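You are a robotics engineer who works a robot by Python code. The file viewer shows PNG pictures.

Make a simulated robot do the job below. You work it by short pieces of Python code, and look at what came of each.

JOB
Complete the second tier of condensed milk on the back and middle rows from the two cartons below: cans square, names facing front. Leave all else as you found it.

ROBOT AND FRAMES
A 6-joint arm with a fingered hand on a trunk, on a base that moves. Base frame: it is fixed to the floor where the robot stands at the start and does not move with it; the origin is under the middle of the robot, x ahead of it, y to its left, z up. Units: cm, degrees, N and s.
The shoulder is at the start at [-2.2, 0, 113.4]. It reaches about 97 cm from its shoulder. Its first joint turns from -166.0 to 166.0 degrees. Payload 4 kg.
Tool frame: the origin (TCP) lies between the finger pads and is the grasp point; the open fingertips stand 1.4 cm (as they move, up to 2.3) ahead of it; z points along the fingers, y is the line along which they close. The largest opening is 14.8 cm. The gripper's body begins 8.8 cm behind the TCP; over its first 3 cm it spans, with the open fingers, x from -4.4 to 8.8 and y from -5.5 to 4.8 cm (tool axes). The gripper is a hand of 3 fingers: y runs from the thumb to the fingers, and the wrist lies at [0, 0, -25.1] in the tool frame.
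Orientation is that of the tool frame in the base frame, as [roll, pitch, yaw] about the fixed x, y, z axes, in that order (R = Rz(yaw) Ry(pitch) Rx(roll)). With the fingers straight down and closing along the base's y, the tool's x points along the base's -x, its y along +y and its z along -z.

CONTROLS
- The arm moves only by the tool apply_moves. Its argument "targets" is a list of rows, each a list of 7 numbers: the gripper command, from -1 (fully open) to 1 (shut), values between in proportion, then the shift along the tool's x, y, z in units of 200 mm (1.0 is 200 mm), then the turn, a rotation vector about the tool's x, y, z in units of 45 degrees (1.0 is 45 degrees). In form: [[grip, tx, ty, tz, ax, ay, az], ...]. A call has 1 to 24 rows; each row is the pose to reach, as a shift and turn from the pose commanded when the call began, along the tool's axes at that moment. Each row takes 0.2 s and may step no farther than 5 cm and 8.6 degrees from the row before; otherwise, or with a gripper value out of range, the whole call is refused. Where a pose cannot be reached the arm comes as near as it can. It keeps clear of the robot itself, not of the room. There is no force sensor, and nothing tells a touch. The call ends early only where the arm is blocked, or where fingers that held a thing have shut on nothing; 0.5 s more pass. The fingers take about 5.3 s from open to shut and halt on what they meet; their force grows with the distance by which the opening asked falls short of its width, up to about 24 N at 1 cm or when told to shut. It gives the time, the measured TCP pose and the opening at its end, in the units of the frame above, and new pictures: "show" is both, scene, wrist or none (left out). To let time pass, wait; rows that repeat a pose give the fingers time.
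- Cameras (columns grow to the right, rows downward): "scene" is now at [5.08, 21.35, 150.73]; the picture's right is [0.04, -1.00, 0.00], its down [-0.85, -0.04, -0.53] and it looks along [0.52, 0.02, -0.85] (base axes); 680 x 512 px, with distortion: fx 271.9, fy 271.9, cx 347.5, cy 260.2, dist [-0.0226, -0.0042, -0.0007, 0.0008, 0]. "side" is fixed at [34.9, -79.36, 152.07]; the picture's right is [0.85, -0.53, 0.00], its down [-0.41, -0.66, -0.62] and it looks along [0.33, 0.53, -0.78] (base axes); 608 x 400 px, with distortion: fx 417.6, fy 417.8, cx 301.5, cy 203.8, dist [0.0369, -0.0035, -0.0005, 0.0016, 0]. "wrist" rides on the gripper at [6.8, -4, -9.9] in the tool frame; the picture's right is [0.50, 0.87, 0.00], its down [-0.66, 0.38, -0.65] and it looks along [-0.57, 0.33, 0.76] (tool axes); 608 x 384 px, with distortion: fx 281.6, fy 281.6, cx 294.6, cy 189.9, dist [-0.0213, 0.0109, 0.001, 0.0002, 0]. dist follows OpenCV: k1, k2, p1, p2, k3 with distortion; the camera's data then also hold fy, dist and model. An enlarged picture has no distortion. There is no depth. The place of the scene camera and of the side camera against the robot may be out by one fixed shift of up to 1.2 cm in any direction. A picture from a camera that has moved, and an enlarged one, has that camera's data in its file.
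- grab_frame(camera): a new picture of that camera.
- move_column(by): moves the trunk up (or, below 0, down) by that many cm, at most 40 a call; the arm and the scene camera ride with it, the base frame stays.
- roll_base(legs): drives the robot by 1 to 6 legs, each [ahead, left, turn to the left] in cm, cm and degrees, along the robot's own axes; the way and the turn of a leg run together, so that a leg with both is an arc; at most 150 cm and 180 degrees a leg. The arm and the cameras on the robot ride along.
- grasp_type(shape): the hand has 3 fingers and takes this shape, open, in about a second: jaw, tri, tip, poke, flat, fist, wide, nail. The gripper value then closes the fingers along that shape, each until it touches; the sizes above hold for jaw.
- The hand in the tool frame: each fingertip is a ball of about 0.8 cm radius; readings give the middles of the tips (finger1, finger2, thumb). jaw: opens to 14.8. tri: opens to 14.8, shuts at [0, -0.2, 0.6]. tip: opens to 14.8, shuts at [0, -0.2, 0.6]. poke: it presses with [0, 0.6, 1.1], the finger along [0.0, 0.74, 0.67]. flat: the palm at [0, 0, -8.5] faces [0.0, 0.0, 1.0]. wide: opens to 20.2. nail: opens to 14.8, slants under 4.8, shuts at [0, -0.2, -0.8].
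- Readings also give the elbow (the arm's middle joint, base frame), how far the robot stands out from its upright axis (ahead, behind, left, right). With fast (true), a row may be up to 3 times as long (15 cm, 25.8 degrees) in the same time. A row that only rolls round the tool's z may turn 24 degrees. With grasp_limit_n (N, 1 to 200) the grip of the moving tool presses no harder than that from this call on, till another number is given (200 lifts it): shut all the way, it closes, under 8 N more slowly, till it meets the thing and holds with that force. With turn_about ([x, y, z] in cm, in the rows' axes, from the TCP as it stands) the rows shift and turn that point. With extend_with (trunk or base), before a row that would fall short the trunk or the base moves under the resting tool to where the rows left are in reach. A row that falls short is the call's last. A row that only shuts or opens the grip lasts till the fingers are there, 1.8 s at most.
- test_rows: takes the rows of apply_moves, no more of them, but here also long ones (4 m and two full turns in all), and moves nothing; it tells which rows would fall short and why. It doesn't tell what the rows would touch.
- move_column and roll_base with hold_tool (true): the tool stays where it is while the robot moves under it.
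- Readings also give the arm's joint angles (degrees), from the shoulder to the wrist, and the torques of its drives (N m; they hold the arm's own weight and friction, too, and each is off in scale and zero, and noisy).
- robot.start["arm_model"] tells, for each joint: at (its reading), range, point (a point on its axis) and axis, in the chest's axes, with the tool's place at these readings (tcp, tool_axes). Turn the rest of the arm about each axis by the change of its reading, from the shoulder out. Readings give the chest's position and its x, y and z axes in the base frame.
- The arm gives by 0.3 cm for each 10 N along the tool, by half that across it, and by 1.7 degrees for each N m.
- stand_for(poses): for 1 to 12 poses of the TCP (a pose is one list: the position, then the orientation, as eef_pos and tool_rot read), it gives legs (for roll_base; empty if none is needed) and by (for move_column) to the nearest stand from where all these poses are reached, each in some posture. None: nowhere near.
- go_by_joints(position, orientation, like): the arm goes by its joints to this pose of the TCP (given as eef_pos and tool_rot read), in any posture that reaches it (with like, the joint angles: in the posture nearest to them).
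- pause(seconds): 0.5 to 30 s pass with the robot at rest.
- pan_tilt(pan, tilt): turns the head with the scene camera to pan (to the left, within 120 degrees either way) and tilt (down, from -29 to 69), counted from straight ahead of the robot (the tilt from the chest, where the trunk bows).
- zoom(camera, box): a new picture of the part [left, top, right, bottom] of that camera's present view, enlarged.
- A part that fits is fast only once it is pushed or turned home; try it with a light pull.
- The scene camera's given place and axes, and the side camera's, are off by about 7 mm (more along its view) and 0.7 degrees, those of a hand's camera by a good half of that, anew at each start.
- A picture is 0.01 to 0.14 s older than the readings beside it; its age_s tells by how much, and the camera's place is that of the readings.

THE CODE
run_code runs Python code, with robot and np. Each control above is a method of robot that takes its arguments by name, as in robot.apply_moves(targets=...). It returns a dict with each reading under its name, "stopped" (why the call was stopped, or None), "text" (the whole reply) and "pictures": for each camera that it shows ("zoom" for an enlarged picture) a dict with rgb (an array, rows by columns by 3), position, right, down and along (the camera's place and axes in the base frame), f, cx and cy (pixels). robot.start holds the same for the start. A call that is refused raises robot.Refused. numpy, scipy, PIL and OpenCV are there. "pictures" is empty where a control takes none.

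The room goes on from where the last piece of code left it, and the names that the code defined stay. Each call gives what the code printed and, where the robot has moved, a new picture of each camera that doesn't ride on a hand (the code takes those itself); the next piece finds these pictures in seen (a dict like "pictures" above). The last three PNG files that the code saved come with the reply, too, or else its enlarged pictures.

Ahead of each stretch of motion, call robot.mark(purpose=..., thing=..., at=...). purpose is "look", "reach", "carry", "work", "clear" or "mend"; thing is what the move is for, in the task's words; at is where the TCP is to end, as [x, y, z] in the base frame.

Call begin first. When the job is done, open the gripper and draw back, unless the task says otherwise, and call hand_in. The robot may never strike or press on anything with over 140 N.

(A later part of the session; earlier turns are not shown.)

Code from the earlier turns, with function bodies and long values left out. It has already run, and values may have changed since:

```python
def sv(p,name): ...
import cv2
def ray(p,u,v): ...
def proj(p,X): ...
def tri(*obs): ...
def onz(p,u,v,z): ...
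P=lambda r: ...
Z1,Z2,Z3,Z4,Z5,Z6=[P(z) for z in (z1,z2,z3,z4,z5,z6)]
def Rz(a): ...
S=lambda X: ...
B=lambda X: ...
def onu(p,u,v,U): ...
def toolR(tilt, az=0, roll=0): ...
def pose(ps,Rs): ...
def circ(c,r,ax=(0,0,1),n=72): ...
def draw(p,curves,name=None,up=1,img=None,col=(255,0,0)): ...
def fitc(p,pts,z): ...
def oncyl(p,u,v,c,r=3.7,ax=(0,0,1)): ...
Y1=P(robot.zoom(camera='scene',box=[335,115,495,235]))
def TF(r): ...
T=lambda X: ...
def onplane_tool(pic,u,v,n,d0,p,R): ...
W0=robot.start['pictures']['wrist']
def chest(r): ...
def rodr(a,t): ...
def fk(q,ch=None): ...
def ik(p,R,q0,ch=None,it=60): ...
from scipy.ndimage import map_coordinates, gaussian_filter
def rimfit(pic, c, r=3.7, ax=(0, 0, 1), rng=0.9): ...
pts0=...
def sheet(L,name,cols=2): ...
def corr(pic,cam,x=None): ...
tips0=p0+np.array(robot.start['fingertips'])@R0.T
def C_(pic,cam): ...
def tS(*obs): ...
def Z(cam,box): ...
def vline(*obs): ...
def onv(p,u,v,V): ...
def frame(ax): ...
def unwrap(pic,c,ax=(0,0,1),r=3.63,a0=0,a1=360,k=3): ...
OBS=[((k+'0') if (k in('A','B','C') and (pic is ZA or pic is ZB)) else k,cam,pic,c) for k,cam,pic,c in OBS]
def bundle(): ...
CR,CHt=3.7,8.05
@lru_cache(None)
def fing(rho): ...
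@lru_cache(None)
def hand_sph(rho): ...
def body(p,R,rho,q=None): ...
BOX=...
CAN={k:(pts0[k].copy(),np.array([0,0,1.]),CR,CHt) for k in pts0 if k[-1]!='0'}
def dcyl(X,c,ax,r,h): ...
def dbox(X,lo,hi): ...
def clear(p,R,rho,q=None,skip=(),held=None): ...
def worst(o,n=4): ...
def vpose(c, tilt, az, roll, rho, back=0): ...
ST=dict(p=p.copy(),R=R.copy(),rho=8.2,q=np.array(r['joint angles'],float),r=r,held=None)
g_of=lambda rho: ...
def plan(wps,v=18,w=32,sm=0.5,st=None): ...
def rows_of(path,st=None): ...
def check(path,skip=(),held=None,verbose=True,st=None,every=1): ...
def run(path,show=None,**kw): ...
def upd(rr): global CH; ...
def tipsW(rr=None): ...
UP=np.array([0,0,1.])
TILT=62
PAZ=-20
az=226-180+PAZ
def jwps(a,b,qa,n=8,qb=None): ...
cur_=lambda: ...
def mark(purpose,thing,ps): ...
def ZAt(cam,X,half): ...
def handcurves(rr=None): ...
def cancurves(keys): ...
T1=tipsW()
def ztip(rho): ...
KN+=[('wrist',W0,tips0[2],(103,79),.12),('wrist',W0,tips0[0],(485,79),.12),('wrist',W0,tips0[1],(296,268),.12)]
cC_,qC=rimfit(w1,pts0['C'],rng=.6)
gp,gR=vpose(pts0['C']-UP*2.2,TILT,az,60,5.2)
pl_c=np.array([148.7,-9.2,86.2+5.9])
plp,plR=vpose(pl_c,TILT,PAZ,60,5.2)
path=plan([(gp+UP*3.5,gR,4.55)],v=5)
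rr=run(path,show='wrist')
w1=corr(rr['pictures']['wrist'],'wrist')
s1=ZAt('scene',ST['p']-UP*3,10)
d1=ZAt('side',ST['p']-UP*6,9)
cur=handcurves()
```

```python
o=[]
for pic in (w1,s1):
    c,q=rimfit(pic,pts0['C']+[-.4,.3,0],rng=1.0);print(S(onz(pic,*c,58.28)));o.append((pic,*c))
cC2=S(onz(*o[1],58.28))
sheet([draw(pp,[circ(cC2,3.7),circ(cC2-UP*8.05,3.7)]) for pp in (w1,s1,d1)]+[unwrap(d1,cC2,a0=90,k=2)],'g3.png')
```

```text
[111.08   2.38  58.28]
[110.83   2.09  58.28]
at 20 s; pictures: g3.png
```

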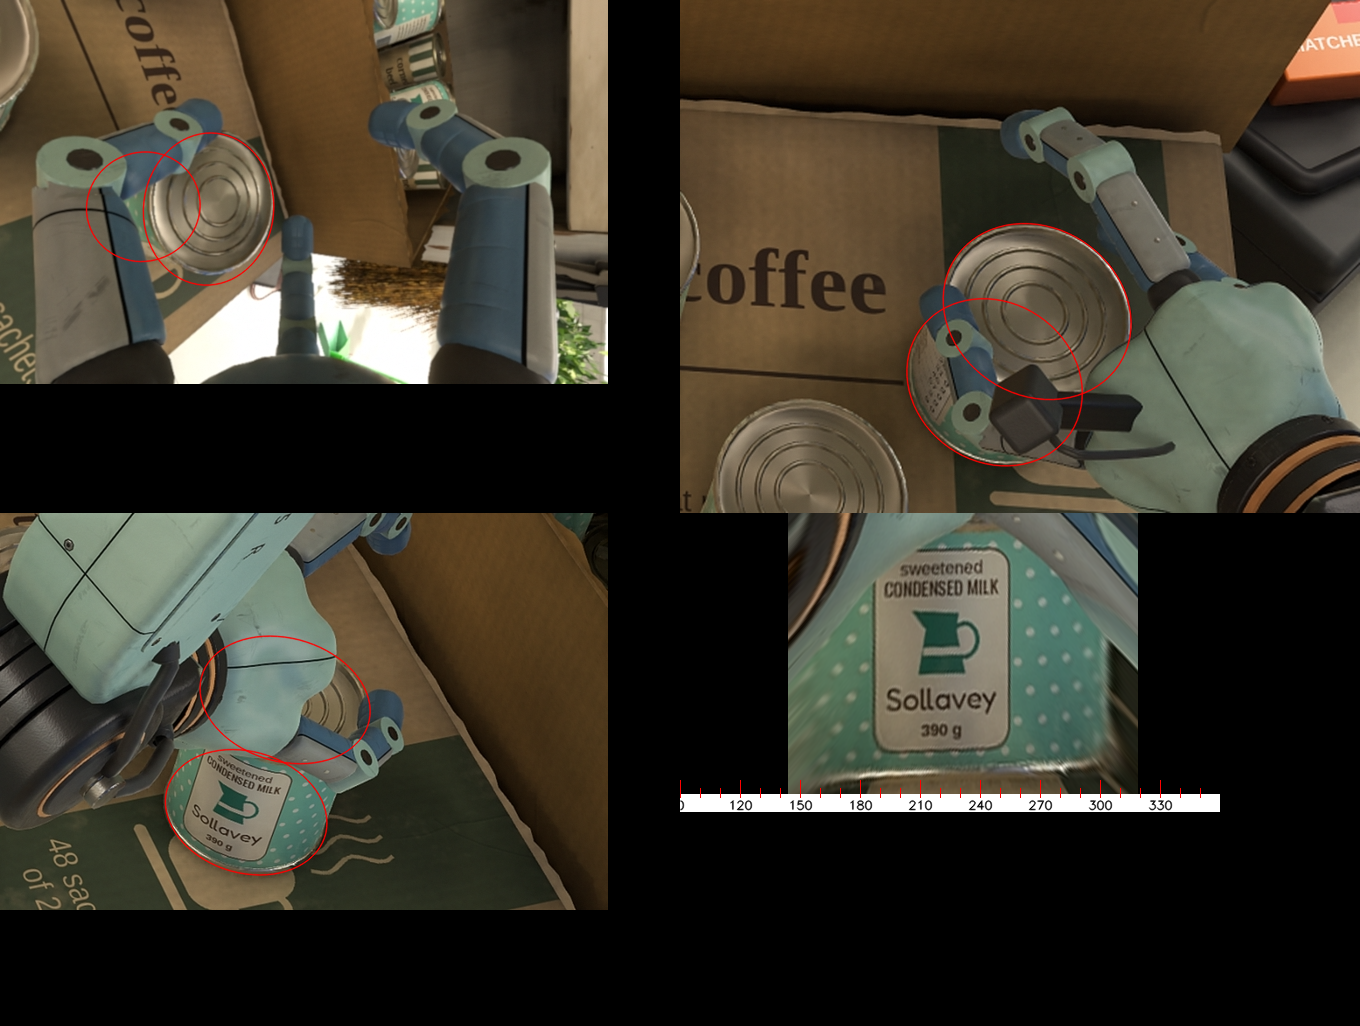

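```python
cC2=np.array([110.92,2.22,58.28]);CAN['C']=(cC2,UP,CR,CHt)
az=220-180+PAZ
gp,gR=vpose(cC2-UP*3.0,TILT,az,60,5.0,back=0.1)
mark('mend','condensed milk can on the closed carton',gp)
path=plan([(gp+UP*3.6,gR,5.9),(gp,gR,5.8)],v=8)
check(path,verbose=False)
rr=run(path+[(gp,gR,0.8)]*2,show='wrist')
print(rr['text'])
def look(X=None,half=10,name='v.png',extra=(),wr=None):
    global w1,s1,d1
    X=ST['p']-UP*3 if X is None else X
    w1=corr(robot.grab_frame(camera='wrist')['pictures']['wrist'],'wrist');s1=ZAt('scene',X,half);d1=ZAt('side',X,half)
    cur=[t[None] for t in tipsW()]+list(extra)
    sheet([draw(w1,cur),draw(s1,cur),draw(d1,cur)],name)
look(name='g4.png',extra=cancurves('C'));print(tipsW(),np.linalg.norm(tipsW()[1]-tipsW()[2]))
```

```text
rows 10 maxdq 2 q [ 19.  94. 103. -35. -82.  47.] [(0.35, 'C', 'f2l2@3'), (0.66, 'B', 'f2l1@7'), (4.08, 'carton', 'f1l2@9'), (8.36, 'A', 'f2l2@6'), (8.93, 'ofront', 'f0l2@9'), (10.24, 'E', 'f0l2@9')]
at [111.37   2.45  57.86] err [-0.08  0.03  0.1 ] [ 0.18 -0.17 -0.06] w 6.12 rho [1.17 4.94 4.55] z [0.51 0.54 0.59] q [ 18.5  94.  102.6 -34.5 -82.5  47.6] chest [ 63.49   4.49 113.77]
time_s: 26.0
eef_pos: [107.25, -30.12, 57.86]
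tool_rot: [136.6, -50.1, 54.0]
grip_width: 6.12
shape: jaw
fingertips: [[1.0, 0.61, 0.51], [-4.2, 2.6, 0.54], [-0.06, -4.55, 0.59]]
joint angles: [18.5, 94.0, 0.0, 102.6, -34.5, -82.5, 47.6]
joint torques: [2.26, -16.62, -0.56, 1.9, -0.15, -0.32, -0.08]
elbow: [94.32, -36.41, 102.45]
joints allow a turn about the tool's z of: [120.0, -220.0]
trunk travel left (down, up): [-28.3, 3.4]
robot x, y, heading: [67.3, -15.69, -16.2]
stands out: [45.0, 27.2, 33.1, 26.0]
chest position: [62.04, -14.21, 113.77]
chest axes: [[0.9514, -0.2823, -0.1229], [0.2844, 0.9587, 0.0], [0.1178, -0.0349, 0.9924]]
head pan, tilt: [2.6, 58.3]
[[112.32   2.76  58.66]
 [112.28  -1.85  55.53]
 [109.51   5.93  55.53]] 8.26223940587538
at 26 s; pictures: scene, side, g4.png
```

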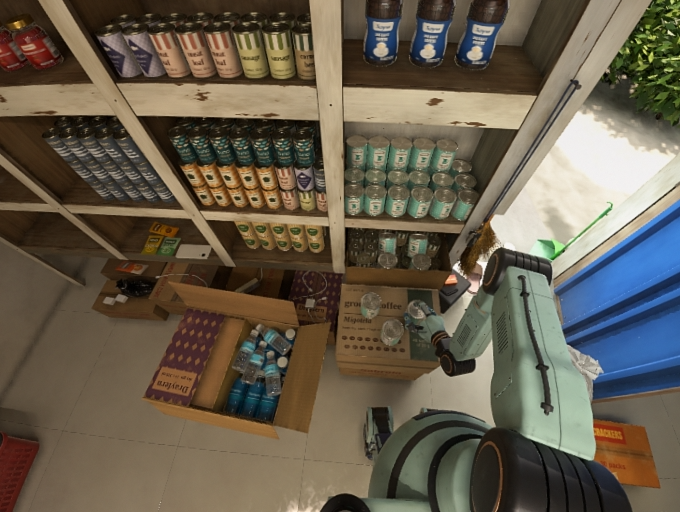

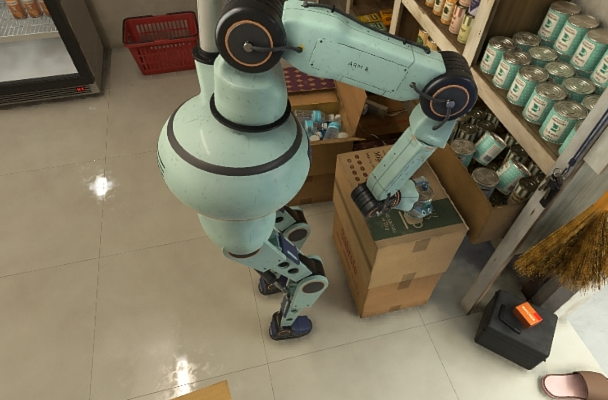

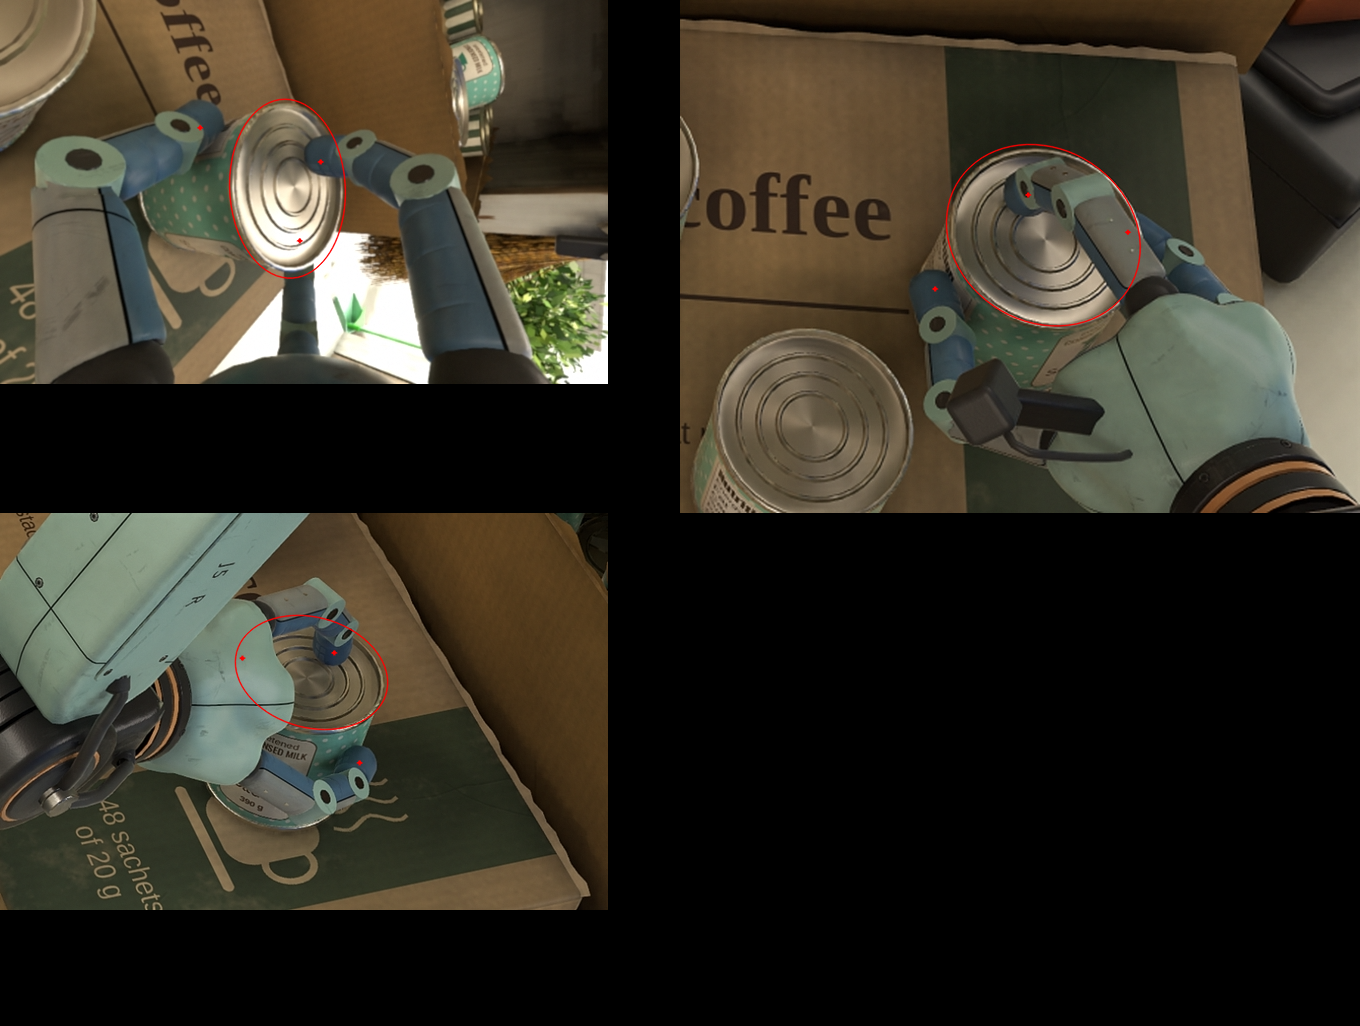

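```python
mark('carry','condensed milk can to the back row, right end',plp)
path=plan([(gp+UP*2.5,gR,0.8)],v=3.5)
rr=run(path);print(rr['fingertips'],rr['joint torques'])
look(name='g5.png',extra=[circ(cC2+UP*2.5,3.65)]);print(tipsW(),np.linalg.norm(tipsW()[1]-tipsW()[2]))
```

```text
at [111.42   2.46  60.2 ] err [-0.03  0.05 -0.06] [ 0.1  -0.08 -0.18] w 6.1 rho [0.97 5.01 4.51] z [0.4  0.61 0.57] q [ 18.7  90.4 107.3 -34.5 -83.1  46.8] chest [ 63.52   4.49 113.77]
[[0.87, 0.43, 0.4], [-4.27, 2.62, 0.61], [0.03, -4.51, 0.57]] [1.55, -20.01, -0.54, 1.24, -0.44, -1.74, -0.07]
[[112.16   2.79  60.87]
 [112.37  -1.88  57.8 ]
 [109.58   5.97  57.97]] 8.326373760527451
at 28 s; pictures: scene, side, g5.png
```

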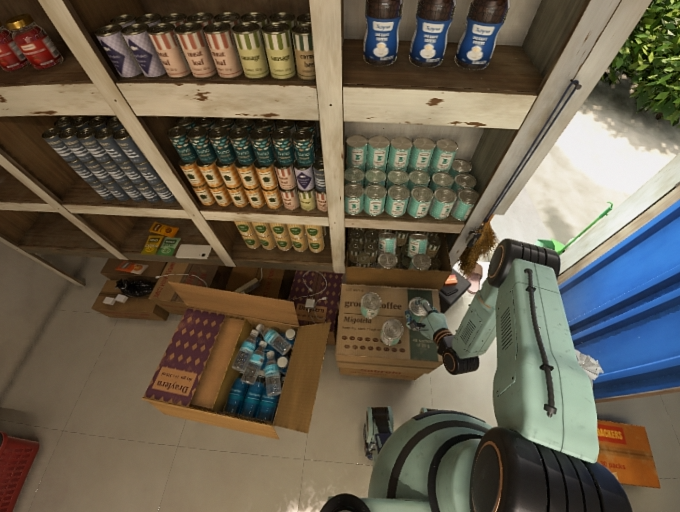

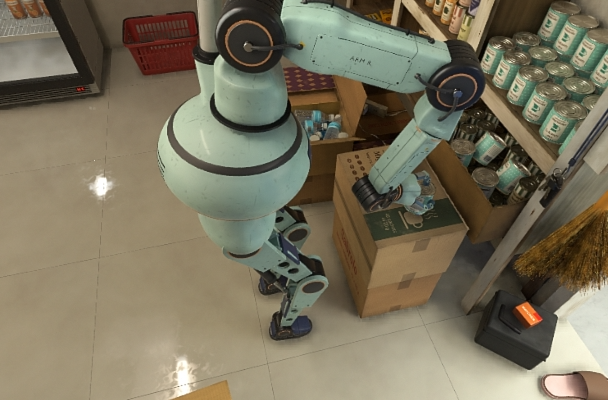

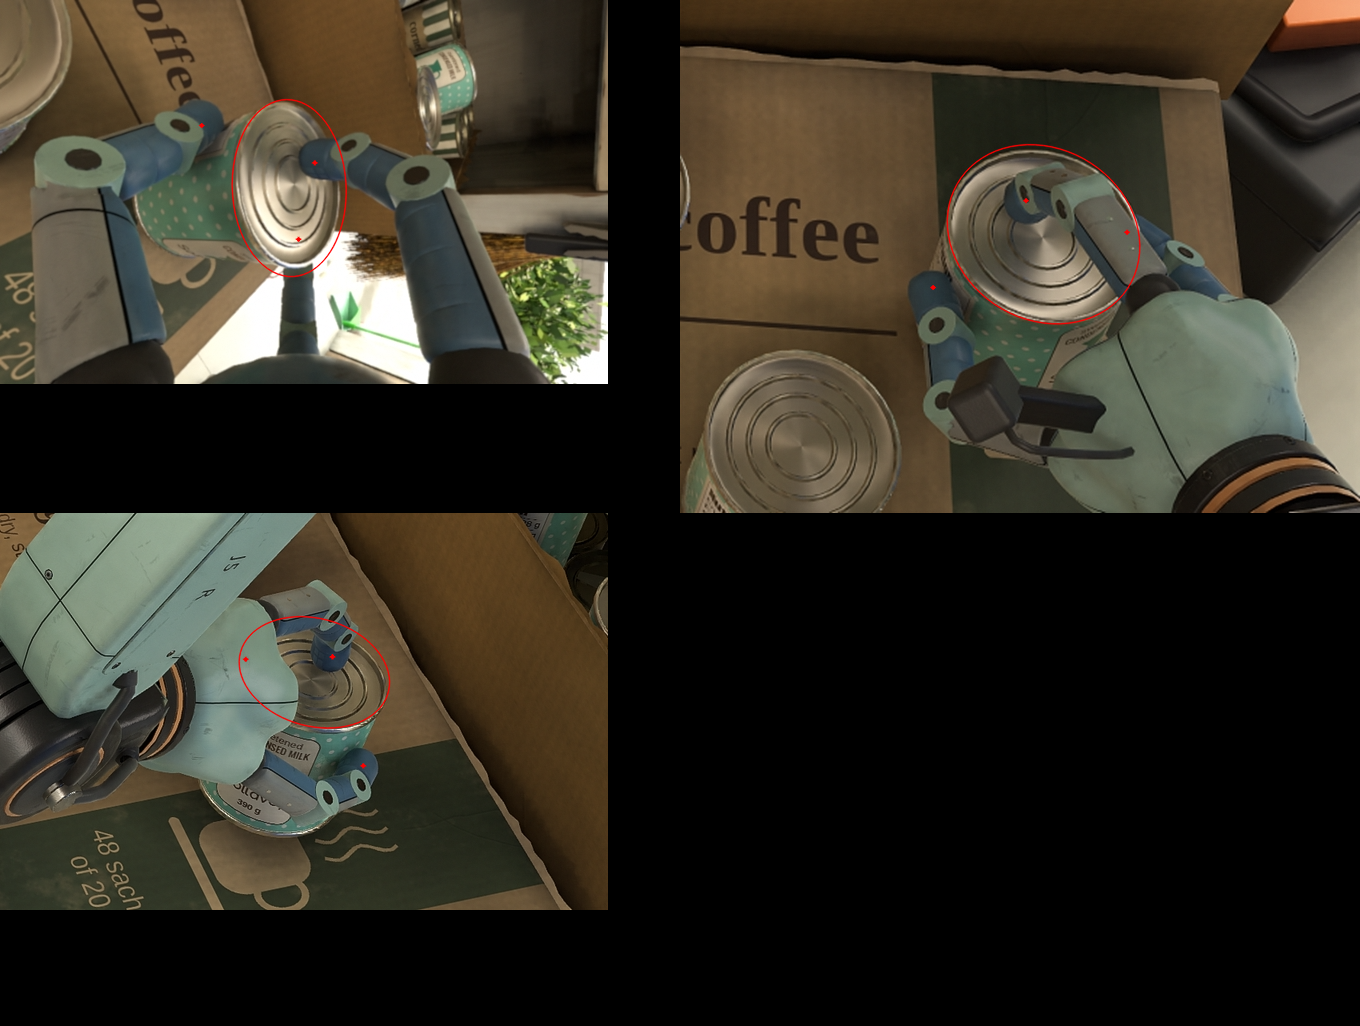

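```python
def axis_of(a,b):
    v=np.array([np.tan(np.radians(a)),np.tan(np.radians(b)),1.]);return v/np.linalg.norm(v)
def edges(pic,c,ax,r):
    e1,e2,ax=frame(ax);o=S(pic['position'])-c;a0=np.arctan2(o@e2,o@e1);da=np.arccos(min(1,r/np.hypot(o@e1,o@e2)))
    f=lambda a,h,rr:c+rr*(np.outer(np.cos(a),e1)+np.outer(np.sin(a),e2))-np.outer(h,ax)
    hh=np.linspace(.4,7.6,18)
    return [f(np.linspace(0,2*np.pi,64),np.full(64,0.05),r),f(a0+np.linspace(-da,da,32),np.full(32,CHt-.05),r),f(np.full(18,a0-da),hh,r-.08),f(np.full(18,a0+da),hh,r-.08)]
def canfit(pics,c,tilt=(0,0),r=3.66,free='xyzab',rng=.5,trng=6,occl=True):
    from scipy.optimize import differential_evolution
    c=np.array(c,float);data=[]
    t=np.array(ST['r']['fingertips']);pm,Rm=TF(ST['r']);Xs=[];rs=[]
    for i in range(3):
        X,rad,nm=body(pm,Rm,np.hypot(*t[i,:2]),ST['q']);m=np.array([n.startswith('f%d'%i) or (i==0 and n[:2] not in('f0','f1','f2')) for n in nm]);Xs.append(X[m]);rs.append(rad[m])
    Xs=np.vstack(Xs);rs=np.concatenate(rs)
    for pic in pics:
        im=np.asarray(pic['rgb']).astype(float);g=np.stack([gaussian_filter(im[...,k],1.0) for k in range(3)],-1).astype(np.float32)
        E=np.vstack(edges(pic,c,axis_of(*tilt),r));o=S(pic['position']);D=E-o;L=np.linalg.norm(D,axis=1);D/=L[:,None]
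        ok=np.linalg.norm(Xs-o,axis=1)>rs+.2
        tt=(Xs[ok]-o)@D.T;dd=np.sqrt(np.maximum(((Xs[ok]-o)**2).sum(1)[:,None]-tt**2,0));vis=~((dd<rs[ok,None]*.9)&(tt<L)&(tt>0)).any(0)
        data.append((pic,g,vis if occl else np.ones(len(E),bool)))
    idx=['xyzabr'.index(k) for k in free];x0=np.r_[c,tilt,r];sp=np.array([rng]*3+[trng]*2+[.15])
    def cost(y):
        x=x0.copy();x[idx]=y;s=0
        for pic,g,vis in data:
            Q=[proj(pic,B(e)) for e in edges(pic,x[:3],axis_of(*x[3:5]),x[5])];tn=np.vstack([np.gradient(q,axis=0) for q in Q]);q=np.vstack(Q)
            nn=np.c_[tn[:,1],-tn[:,0]];nn/=np.linalg.norm(nn,axis=1)[:,None]+1e-9
            M=np.stack([q+1.2*nn,q-1.2*nn]).astype(np.float32);v=cv2.remap(g,M[...,0],M[...,1],cv2.INTER_LINEAR,borderMode=cv2.BORDER_CONSTANT)
            s+=((((v[0]-v[1])**2).sum(1)**.25)*vis).sum()
        return -s
    s=differential_evolution(cost,[(x0[i]-sp[i],x0[i]+sp[i]) for i in idx],seed=0,popsize=14,maxiter=60,tol=1e-3,polish=False)
    x=x0.copy();x[idx]=s.x;return x
def showfit(pics,x,name,unw=True):
    ax=axis_of(*x[3:5]);L=[draw(pp,edges(pp,x[:3],ax,x[5])) for pp in pics]
    if unw:L+=[unwrap(pp,x[:3],ax,r=3.58,a0=60,k=2) for pp in pics]
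    sheet(L,name,len(pics) if len(pics)>1 else 2)
x=canfit([w1,s1,d1],cC2+UP*2.3,free='xyzabr');print(x)
rr=robot.pause(seconds=3);upd(rr);print(rr['fingertips'])
look(name='g6.png')
x=canfit([w1,s1,d1],x[:3],x[3:5],free='xyzabr');print(x);showfit([w1,s1,d1],x,'g6.png')
```

```text
[111.14   2.27  60.38   3.99   2.23   3.52]
[[0.87, 0.43, 0.4], [-4.35, 2.47, 0.66], [-0.06, -4.51, 0.58]]
[111.17   2.25  60.33   5.16   1.82   3.52]
at 31 s; pictures: scene, side
```

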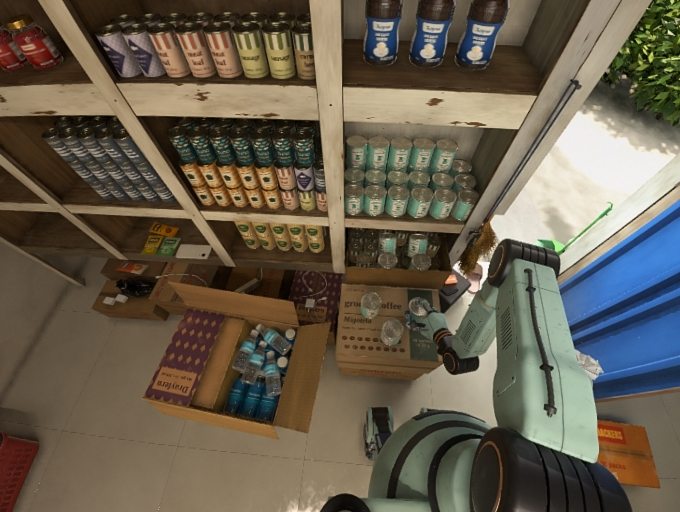

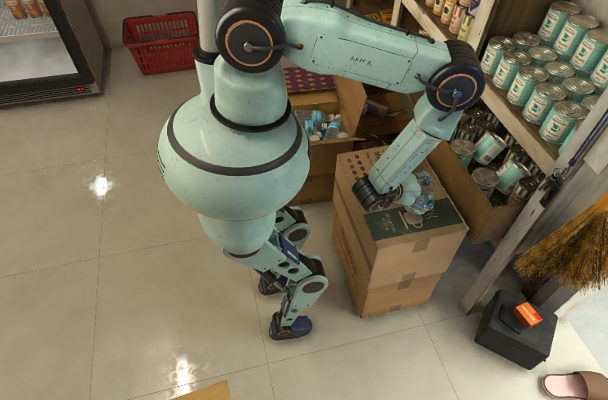

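View /workdir/runs/start0/g6.png

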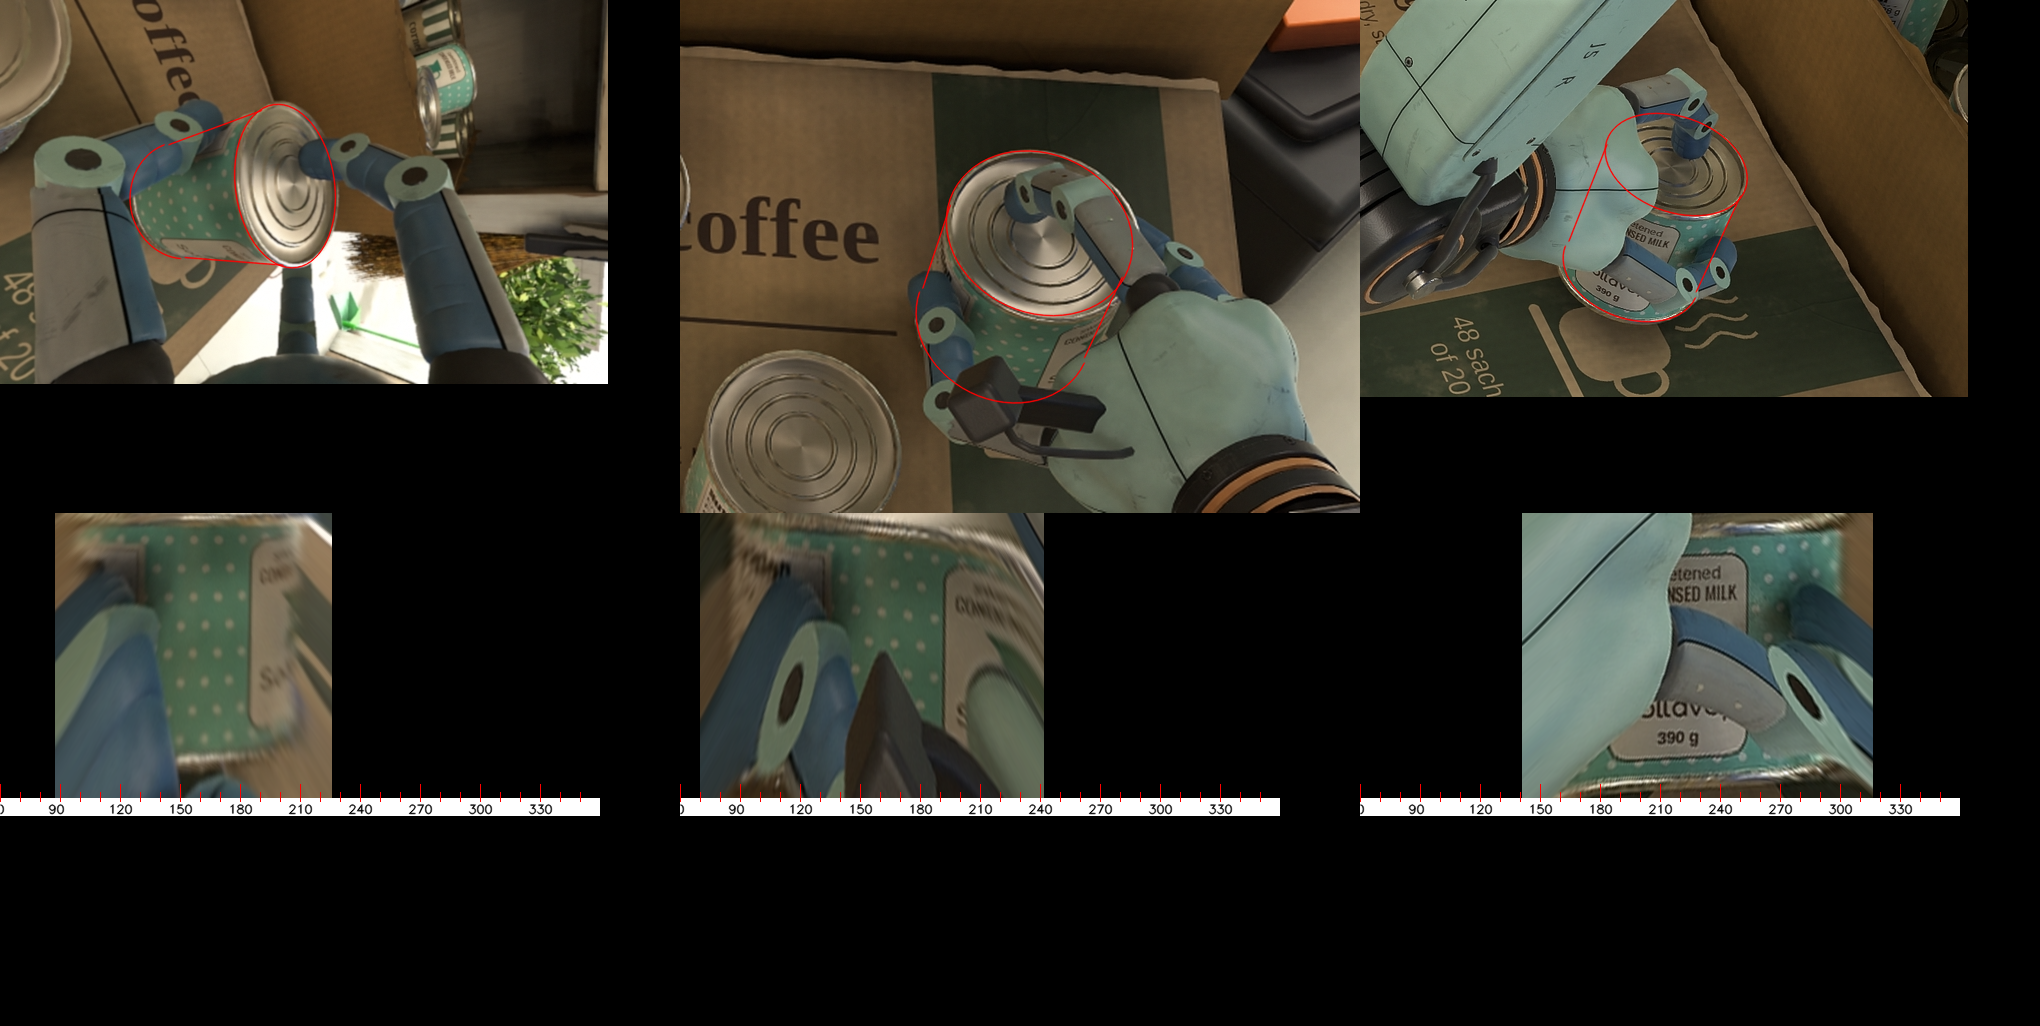

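```python
CR=3.65
for k in CAN:CAN[k]=(CAN[k][0],CAN[k][1],CR,CHt)
def showfit(pics,x,name,unw=True):
    ax=axis_of(*x[3:5]);L=[]
    for pp in pics:L+=[draw(pp,edges(pp,x[:3],ax,x[5])),unwrap(pp,x[:3],ax,r=3.58,a0=60,k=2)]
    sheet(L,name,2)
def sethold(x,label):
    ax=axis_of(*x[3:5]);e1,e2,_=frame(ax);l=np.cos(np.radians(label))*e1+np.sin(np.radians(label))*e2
    ST['held']=((x[:3]-ST['p'])@ST['R'],ax@ST['R'],l@ST['R']);print('held',ST['held'])
def canpose(top,label=180):
    c,ax,l=ST['held'];L=Rz(label)[:,0]
    R_=np.c_[L,np.cross(UP,L),UP]@np.c_[l,np.cross(ax,l),ax].T
    return np.asarray(top,float)-R_@c,R_
def tiltaz(R_):z=R_[:,2];return np.degrees(np.arccos(-z[2])),np.degrees(np.arctan2(z[1],z[0]))
def asrho(path,rho):return [(a,b,rho) for a,b,_ in path]
x=canfit([w1,s1,d1],x[:3],x[3:5],r=3.62);print(x)
sethold(x,220);del CAN['C']
ZT=86.2+8.05
sp,sR=canpose([149.0,-9.2,ZT]);print(tiltaz(sR))
wps=[(ST['p']+UP*7,ST['R'],.8),(*canpose([120,1.5,88],192),.8),(*canpose([130,0,ZT+2.5]),.8),(*canpose([141,-4.6,ZT+1.5]),.8,12),(sp+UP*1.2,sR,.8,8)]
path=plan(wps,v=18);check(asrho(path,5.0),held=ST['held'],every=2)
print(worst(clear(sp,sR,5.6,ik(sp,sR,[6,55,0,74,30,-25,36])[0])))
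print(robot.test_rows(targets=rows_of(path[:24]))['text'])
```

```text
[111.14   2.17  60.38   6.91   0.81   3.62]
held (array([-0.12,  0.07, -0.39]), array([ 0.79,  0.49, -0.36]), array([-0.47,  0.12, -0.87]))
(np.float64(68.78262587754918), np.float64(-20.66654554495244))
0 [111.4   2.4  61. ] 5.0 [ 19.  89. 109. -35. -83.  47.]  [(1.63, 'B', 'f2l1'), (2.63, 'carton', 'held')]
2 [111.7   2.4  66.2] 5.0 [ 19.  82. 117. -34. -84.  46.]  [(4.72, 'B', 'held'), (7.88, 'carton', 'held')]
4 [113.8   2.2  72.7] 5.0 [ 14.  72. 126. -24. -87.  50.]  [(8.2, 'ofront', 'held'), (9.24, 'B', 'held')]
6 [116.6   1.9  79.1] 5.0 [  8.  62. 132. -10. -87.  56.]  [(10.16, 'ofront', 'held'), (10.71, 'E', 'held')]
8 [119.4   1.6  85.4] 5.0 [  2.  52. 134.   4. -81.  59.]  [(11.66, 'board', 'held'), (14.09, 'f4', 'held')]
10 [123.6   1.1  90.7] 5.0 [ -2.  43. 131.  15. -70.  58.]  [(8.76, 'board', 'held'), (10.05, 'f4', 'held')]
12 [128.7   0.2  95. ] 5.0 [ -4.  38. 123.  25. -58.  52.]  [(5.1, 'f5', 'held'), (5.41, 'f4', 'held')]
14 [133.3  -1.2  96.4] 5.0 [ -3.  39. 114.  29. -51.  48.]  [(2.27, 'f5', 'held'), (2.98, 'f4', 'held')]
16 [137.5  -3.   96. ] 5.0 [ -0.  43. 105.  28. -46.  46.]  [(1.87, 'f5', 'held'), (2.0, 'f4', 'held')]
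18 [141.5  -4.7  95.7] 5.0 [  1.  46.  96.  29. -41.  43.]  [(1.53, 'm5', 'held'), (1.55, 'f5', 'held')]
20 [144.3  -6.3  95.6] 5.0 [  3.  49.  89.  29. -37.  42.]  [(0.84, 'rpost', 'f1l1'), (1.39, 'm5', 'held')]
22 [147.   -7.9  95.5] 5.0 [  4.  52.  82.  30. -33.  39.]  [(1.29, 'm5', 'held'), (1.29, 'm6', 'held')]
24 [149.1  -9.1  95.4] 5.0 [  5.  55.  75.  31. -29.  37.]  [(0.69, 't5', 'f2l2'), (0.81, 'rwall', 'f1l2')]
25 [149.4  -9.2  95.4] 5.0 [  6.  56.  75.  31. -29.  37.]  [(0.47, 't5', 'f2l2'), (0.65, 'rwall', 'f1l2')]
rows 26 maxdq 7 q [  6.  56.  75.  31. -29.  37.] [(0.47, 't5', 'f2l2@25'), (0.65, 'rwall', 'f1l2@25'), (0.84, 'rpost', 'f1l1@20'), (1.2, 'b6', 'held@25'), (1.2, 'm5', 'held@25'), (1.2, 'm6', 'held@25')]
[(0.25, 't5', 'f2l2'), (0.35, 'rwall', 'f1l2'), (1.88, 'rpost', 'palm'), (4.09, 'm5', 'f2l2')]
every row is in reach
fingertips at the last pose, as now bent (base frame): [[139.8, -51.8, 96.2], [136.4, -54.7, 93.1], [141.4, -48.2, 93.1]]
at 31 s; pictures: scene, side
```

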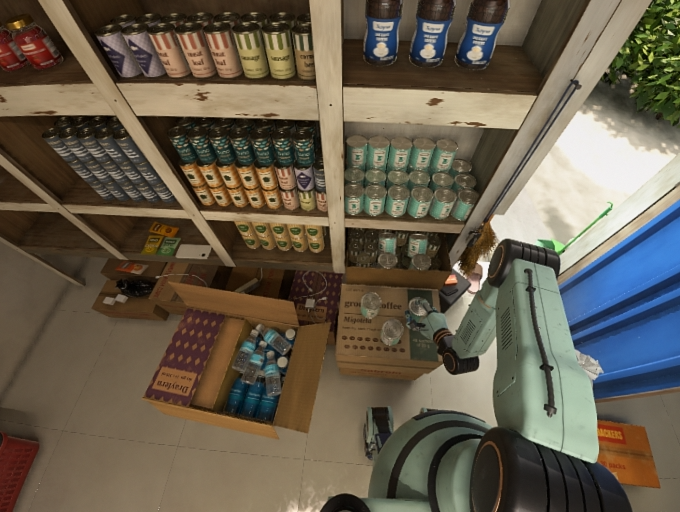

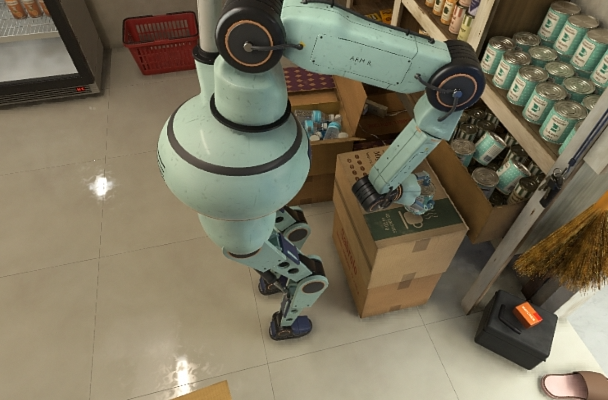

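```python
mark('carry','condensed milk can to the back row, right end',sp)
wps=[(ST['p']+UP*7,ST['R'],.8),(*canpose([120,1.5,88],192),.8),(*canpose([130,0,ZT+2.8]),.8),(*canpose([143.5,-5.2,ZT+1.6]),.8,12)]
path=plan(wps,v=18,sm=.7);check(asrho(path,5.0),held=ST['held'],verbose=False)
rr=run(path)
def heldtop():return ST['p']+ST['R']@ST['held'][0]
look(ST['p']+[4,-2,-4],half=13,name='h1.png',extra=cancurves(['t4','t5','m4','m5','m6','b6','f4'])+[circ(heldtop(),3.62)])
```

```text
rows 22 maxdq 7 q [  2.  49.  90.  30. -37.  41.] [(1.5, 'B', 'f2l1@0'), (1.6, 'm5', 'held@21'), (1.6, 'm6', 'held@21'), (1.6, 'rpost', 'f1l1@21'), (1.62, 'f5', 'held@21'), (1.8, 'f6', 'held@21')]
at [143.76  -5.22  95.87] err [-0.14  0.01  0.1 ] [ 0.14  0.07 -0.13] w 6.05 rho [0.97 5.03 4.54] z [0.4  0.54 0.52] q [  1.9  48.5  90.7  30.1 -37.6  41.2] chest [ 63.54   4.48 113.77]
at 35 s; pictures: scene, side, h1.png
```

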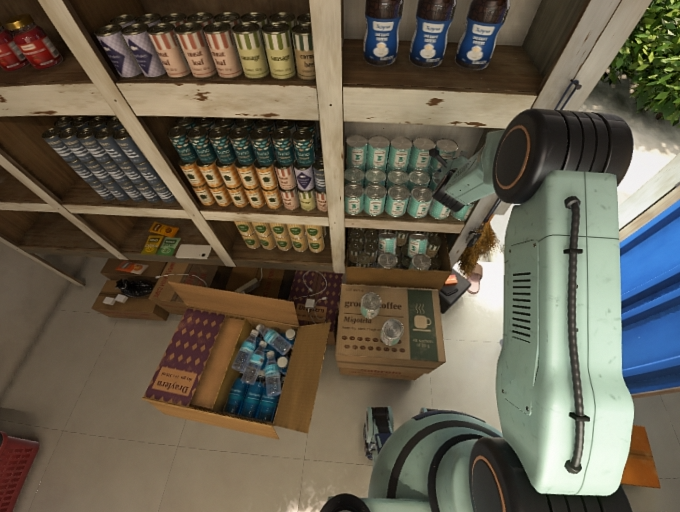

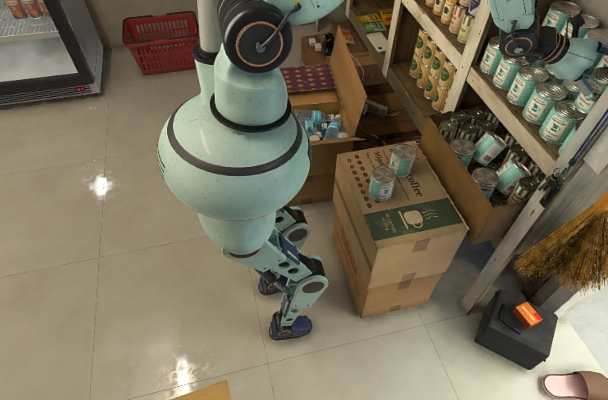

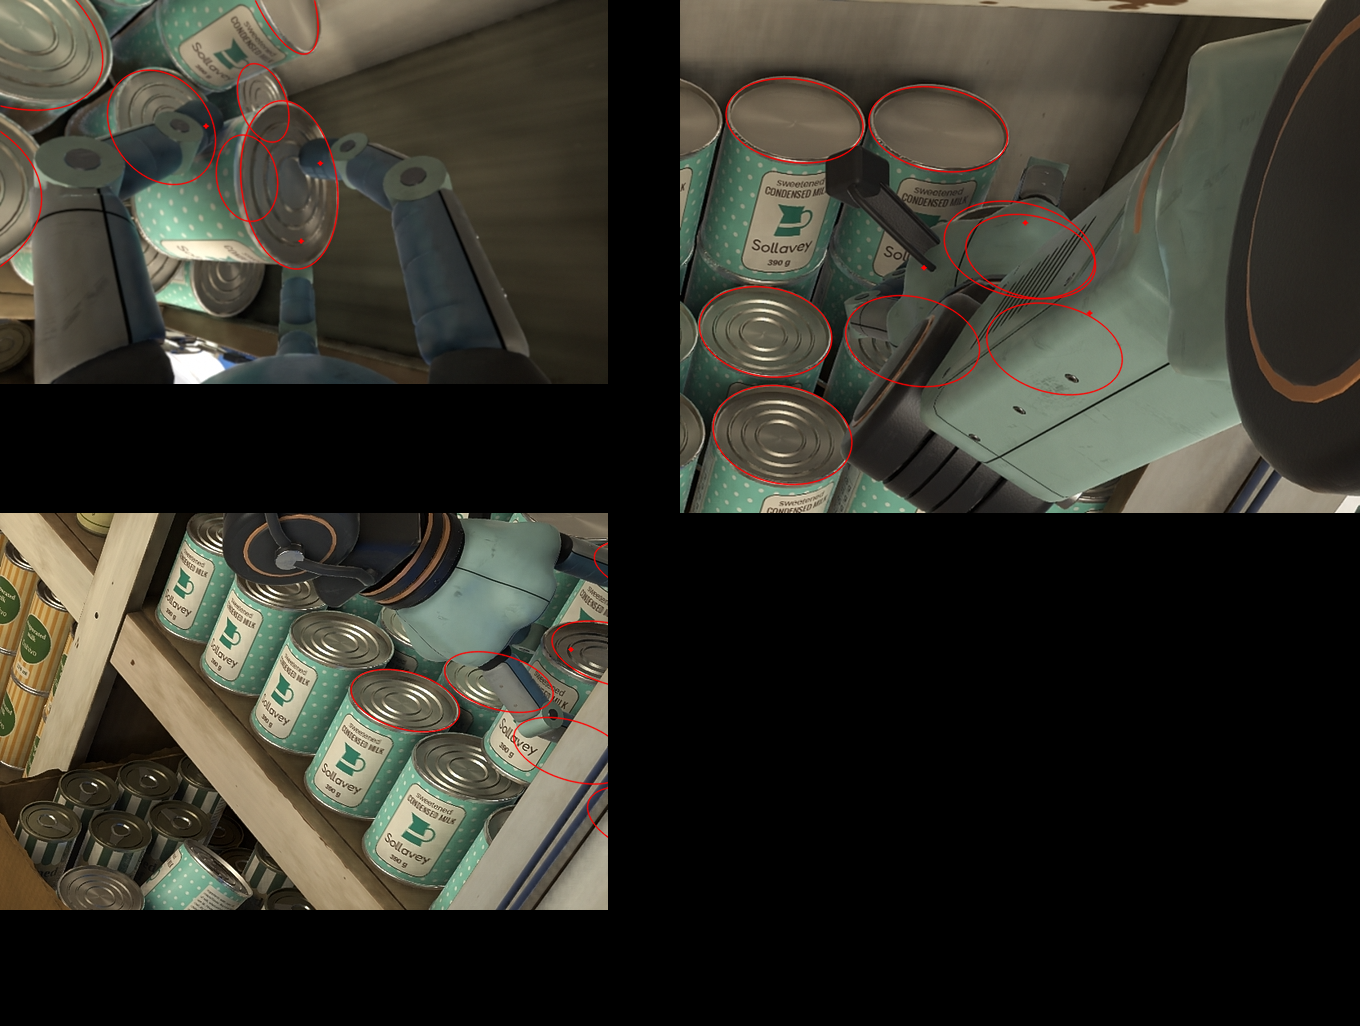

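```python
y1=corr(Y1,'scene');z1=corr(Z1,'scene')
print(vline((w1,330,80),(w1,530,2),(y1,637,58),(y1,574,197)))
for k in ('m5','m6','t5','b6','f5'):
    c,q=rimfit(w1,CAN[k][0],r=3.65,rng=.5);o,d=ray(w1,*c);o=S(o);d=S(d);X=CAN[k][0];print(k,(o+d*((X-o)@d))-X,S(onz(w1,*c,X[2]))-X)
draw(w1,cancurves(['t4','t5','m4','m5','m6','b6','f5','f6'])+[circ(heldtop(),3.62)],'h2.png',up=2);
```

```text
[161.45 -16.54]
m5 [ 0.29 -0.17  0.25] [ 0.43 -0.29  0.  ]
m6 [-0.17  0.38 -0.42] [-0.39  0.75  0.  ]
t5 [0.08 0.01 0.14] [ 0.36 -0.12  0.  ]
b6 [-0.46 -0.25 -0.21] [-0.67 -0.05  0.  ]
f5 [-0.03  0.16 -0.07] [-0.04  0.19  0.  ]
at 35 s; pictures: h2.png
```

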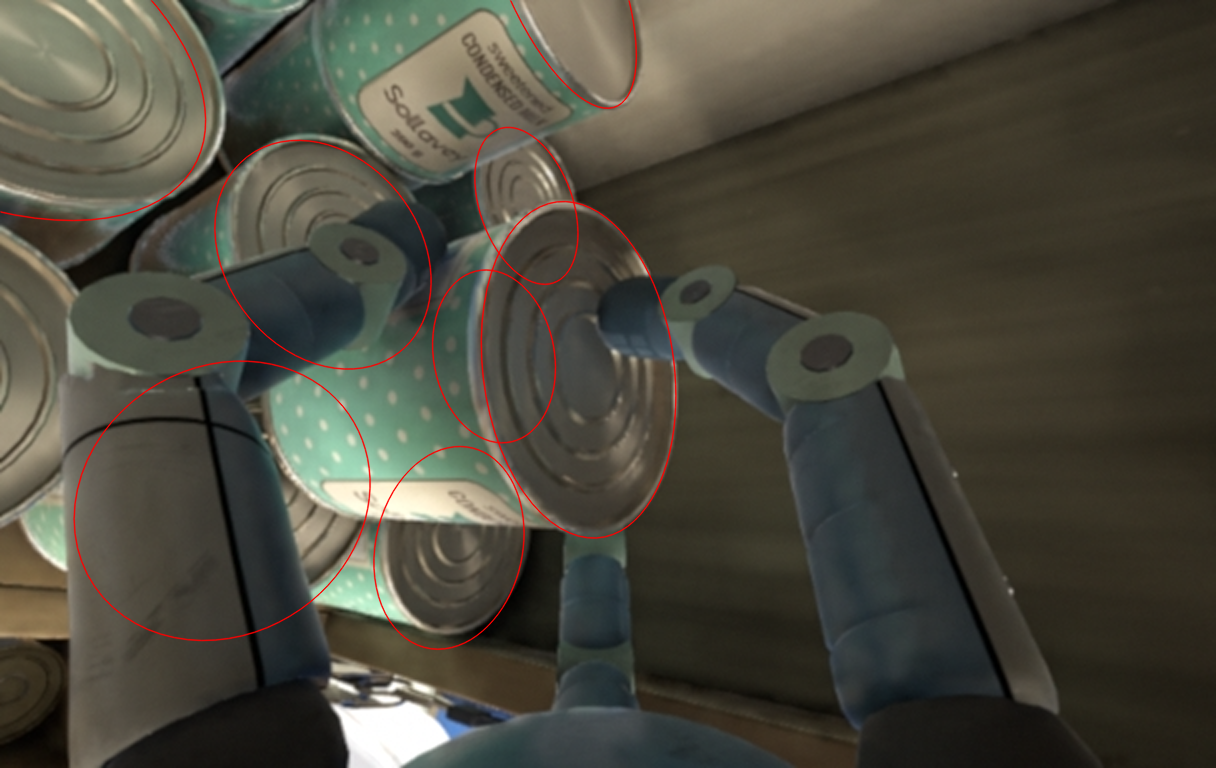

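```python
BOX['rwall']=([136,-20,0],[162,-15.9,180]);BOX['back']=([160.7,-20,0],[165,40,180])
sp,sR=canpose([149.4,-9.7,ZT+0.0])
path=plan([(sp+UP*1.0,sR,.8,8),(sp,sR,.8,2.5)],sm=.5);check(asrho(path,5.0),held=ST['held'],verbose=False)
print(worst(clear(sp,sR,5.6)))
print(ST['r']['joint torques'])
mark('carry','condensed milk can to the back row, right end',sp)
rr=run(path);print(rr['joint torques'])
look(ST['p']+[2,0,-4],half=10,name='h3.png',extra=cancurves(['t5','m5','b6'])+[circ(heldtop(),3.62)])
```

```text
rows 10 maxdq 3 q [  6.  58.  73.  30. -28.  38.] [(0.0, 'b6', 'held@9'), (0.0, 'm5', 'held@9'), (0.0, 'm6', 'held@9'), (0.31, 't5', 'f2l2@7'), (0.75, 'rwall', 'f1l2@7'), (1.4, 'f5', 'held@3')]
[(0.03, 't5', 'f2l2'), (0.45, 'rwall', 'f1l2'), (1.74, 'rpost', 'palm'), (4.09, 'm5', 'f2l2')]
[1.24, -26.83, -0.53, -7.13, -0.43, -1.88, -0.04]
at [149.7   -9.72  94.27] err [-0.1  0.   0.1] [ 0.14  0.07 -0.03] w 6.03 rho [0.94 5.03 4.54] z [0.41 0.54 0.52] q [  5.9  57.3  72.9  30.4 -28.5  37.5] chest [ 63.54   4.48 113.77]
[1.43, -27.55, -0.63, -7.79, -0.34, -1.48, -0.05]
at 37 s; pictures: scene, side, h3.png
```

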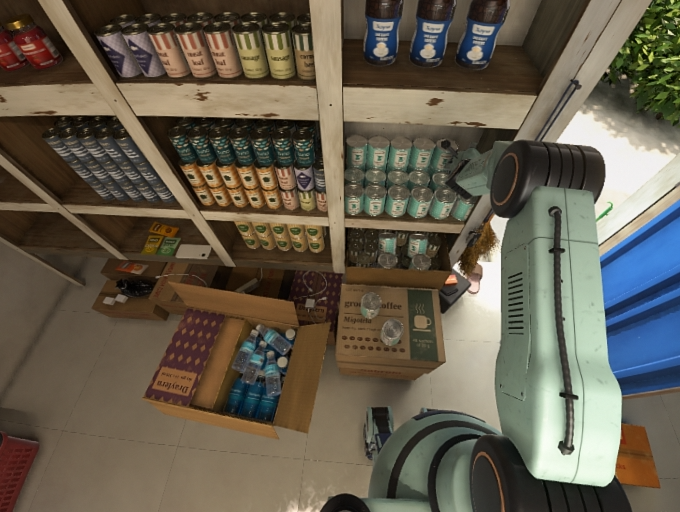

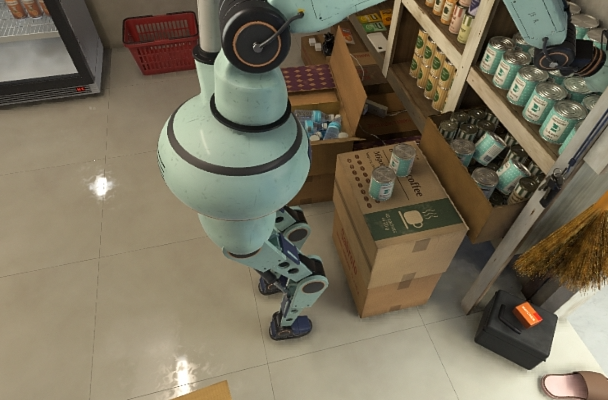

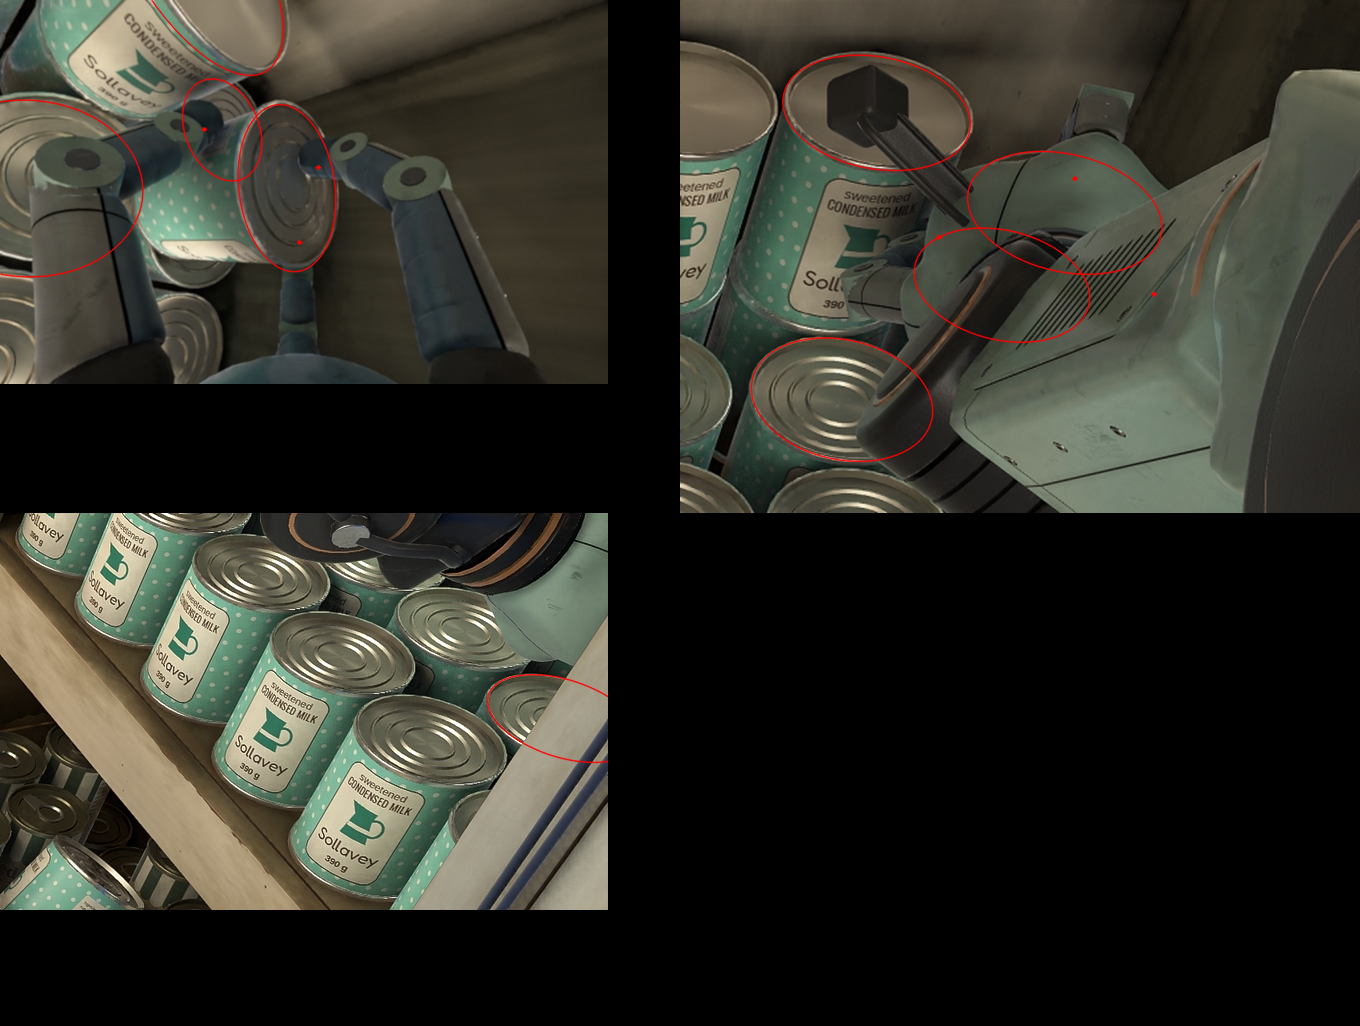

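```python
sp2=sp-UP*0.2
rr=run([(sp-UP*.1,sR,.8),(sp2,sR,.8),(sp2,sR,5.55),(sp2,sR,5.55)]);print(rr['joint torques'],rr['time_s'])
look(ST['p']+[2,0,-4],half=10,name='h4.png',extra=cancurves(['t5','m5','b6'])+[circ([149.4,-9.7,ZT],3.62)])
x=canfit([w1],[149.4,-9.7,ZT],r=3.62,free='xyz');print(x)
x=canfit([w1],[149.4,-9.7,ZT],r=3.62,free='xyzab');print(x)
showfit([w1],x,'h5.png')
```

```text
at [149.75  -9.71  94.06] err [-0.05  0.02  0.09] [ 0.14  0.07 -0.03] w 9.65 rho [5.49 5.6  5.6 ] z [0.46 0.58 0.63] q [  5.9  57.6  72.8  30.2 -28.6  37.7] chest [ 63.5    4.49 113.77]
[1.59, -25.34, -0.47, -6.11, -0.14, -0.81, -0.04] 39.5
[149.37  -9.86  94.32   0.     0.     3.62]
[149.35  -9.85  94.33  -0.28   0.04   3.62]
at 40 s; pictures: scene, side, h4.png, h5.png
```

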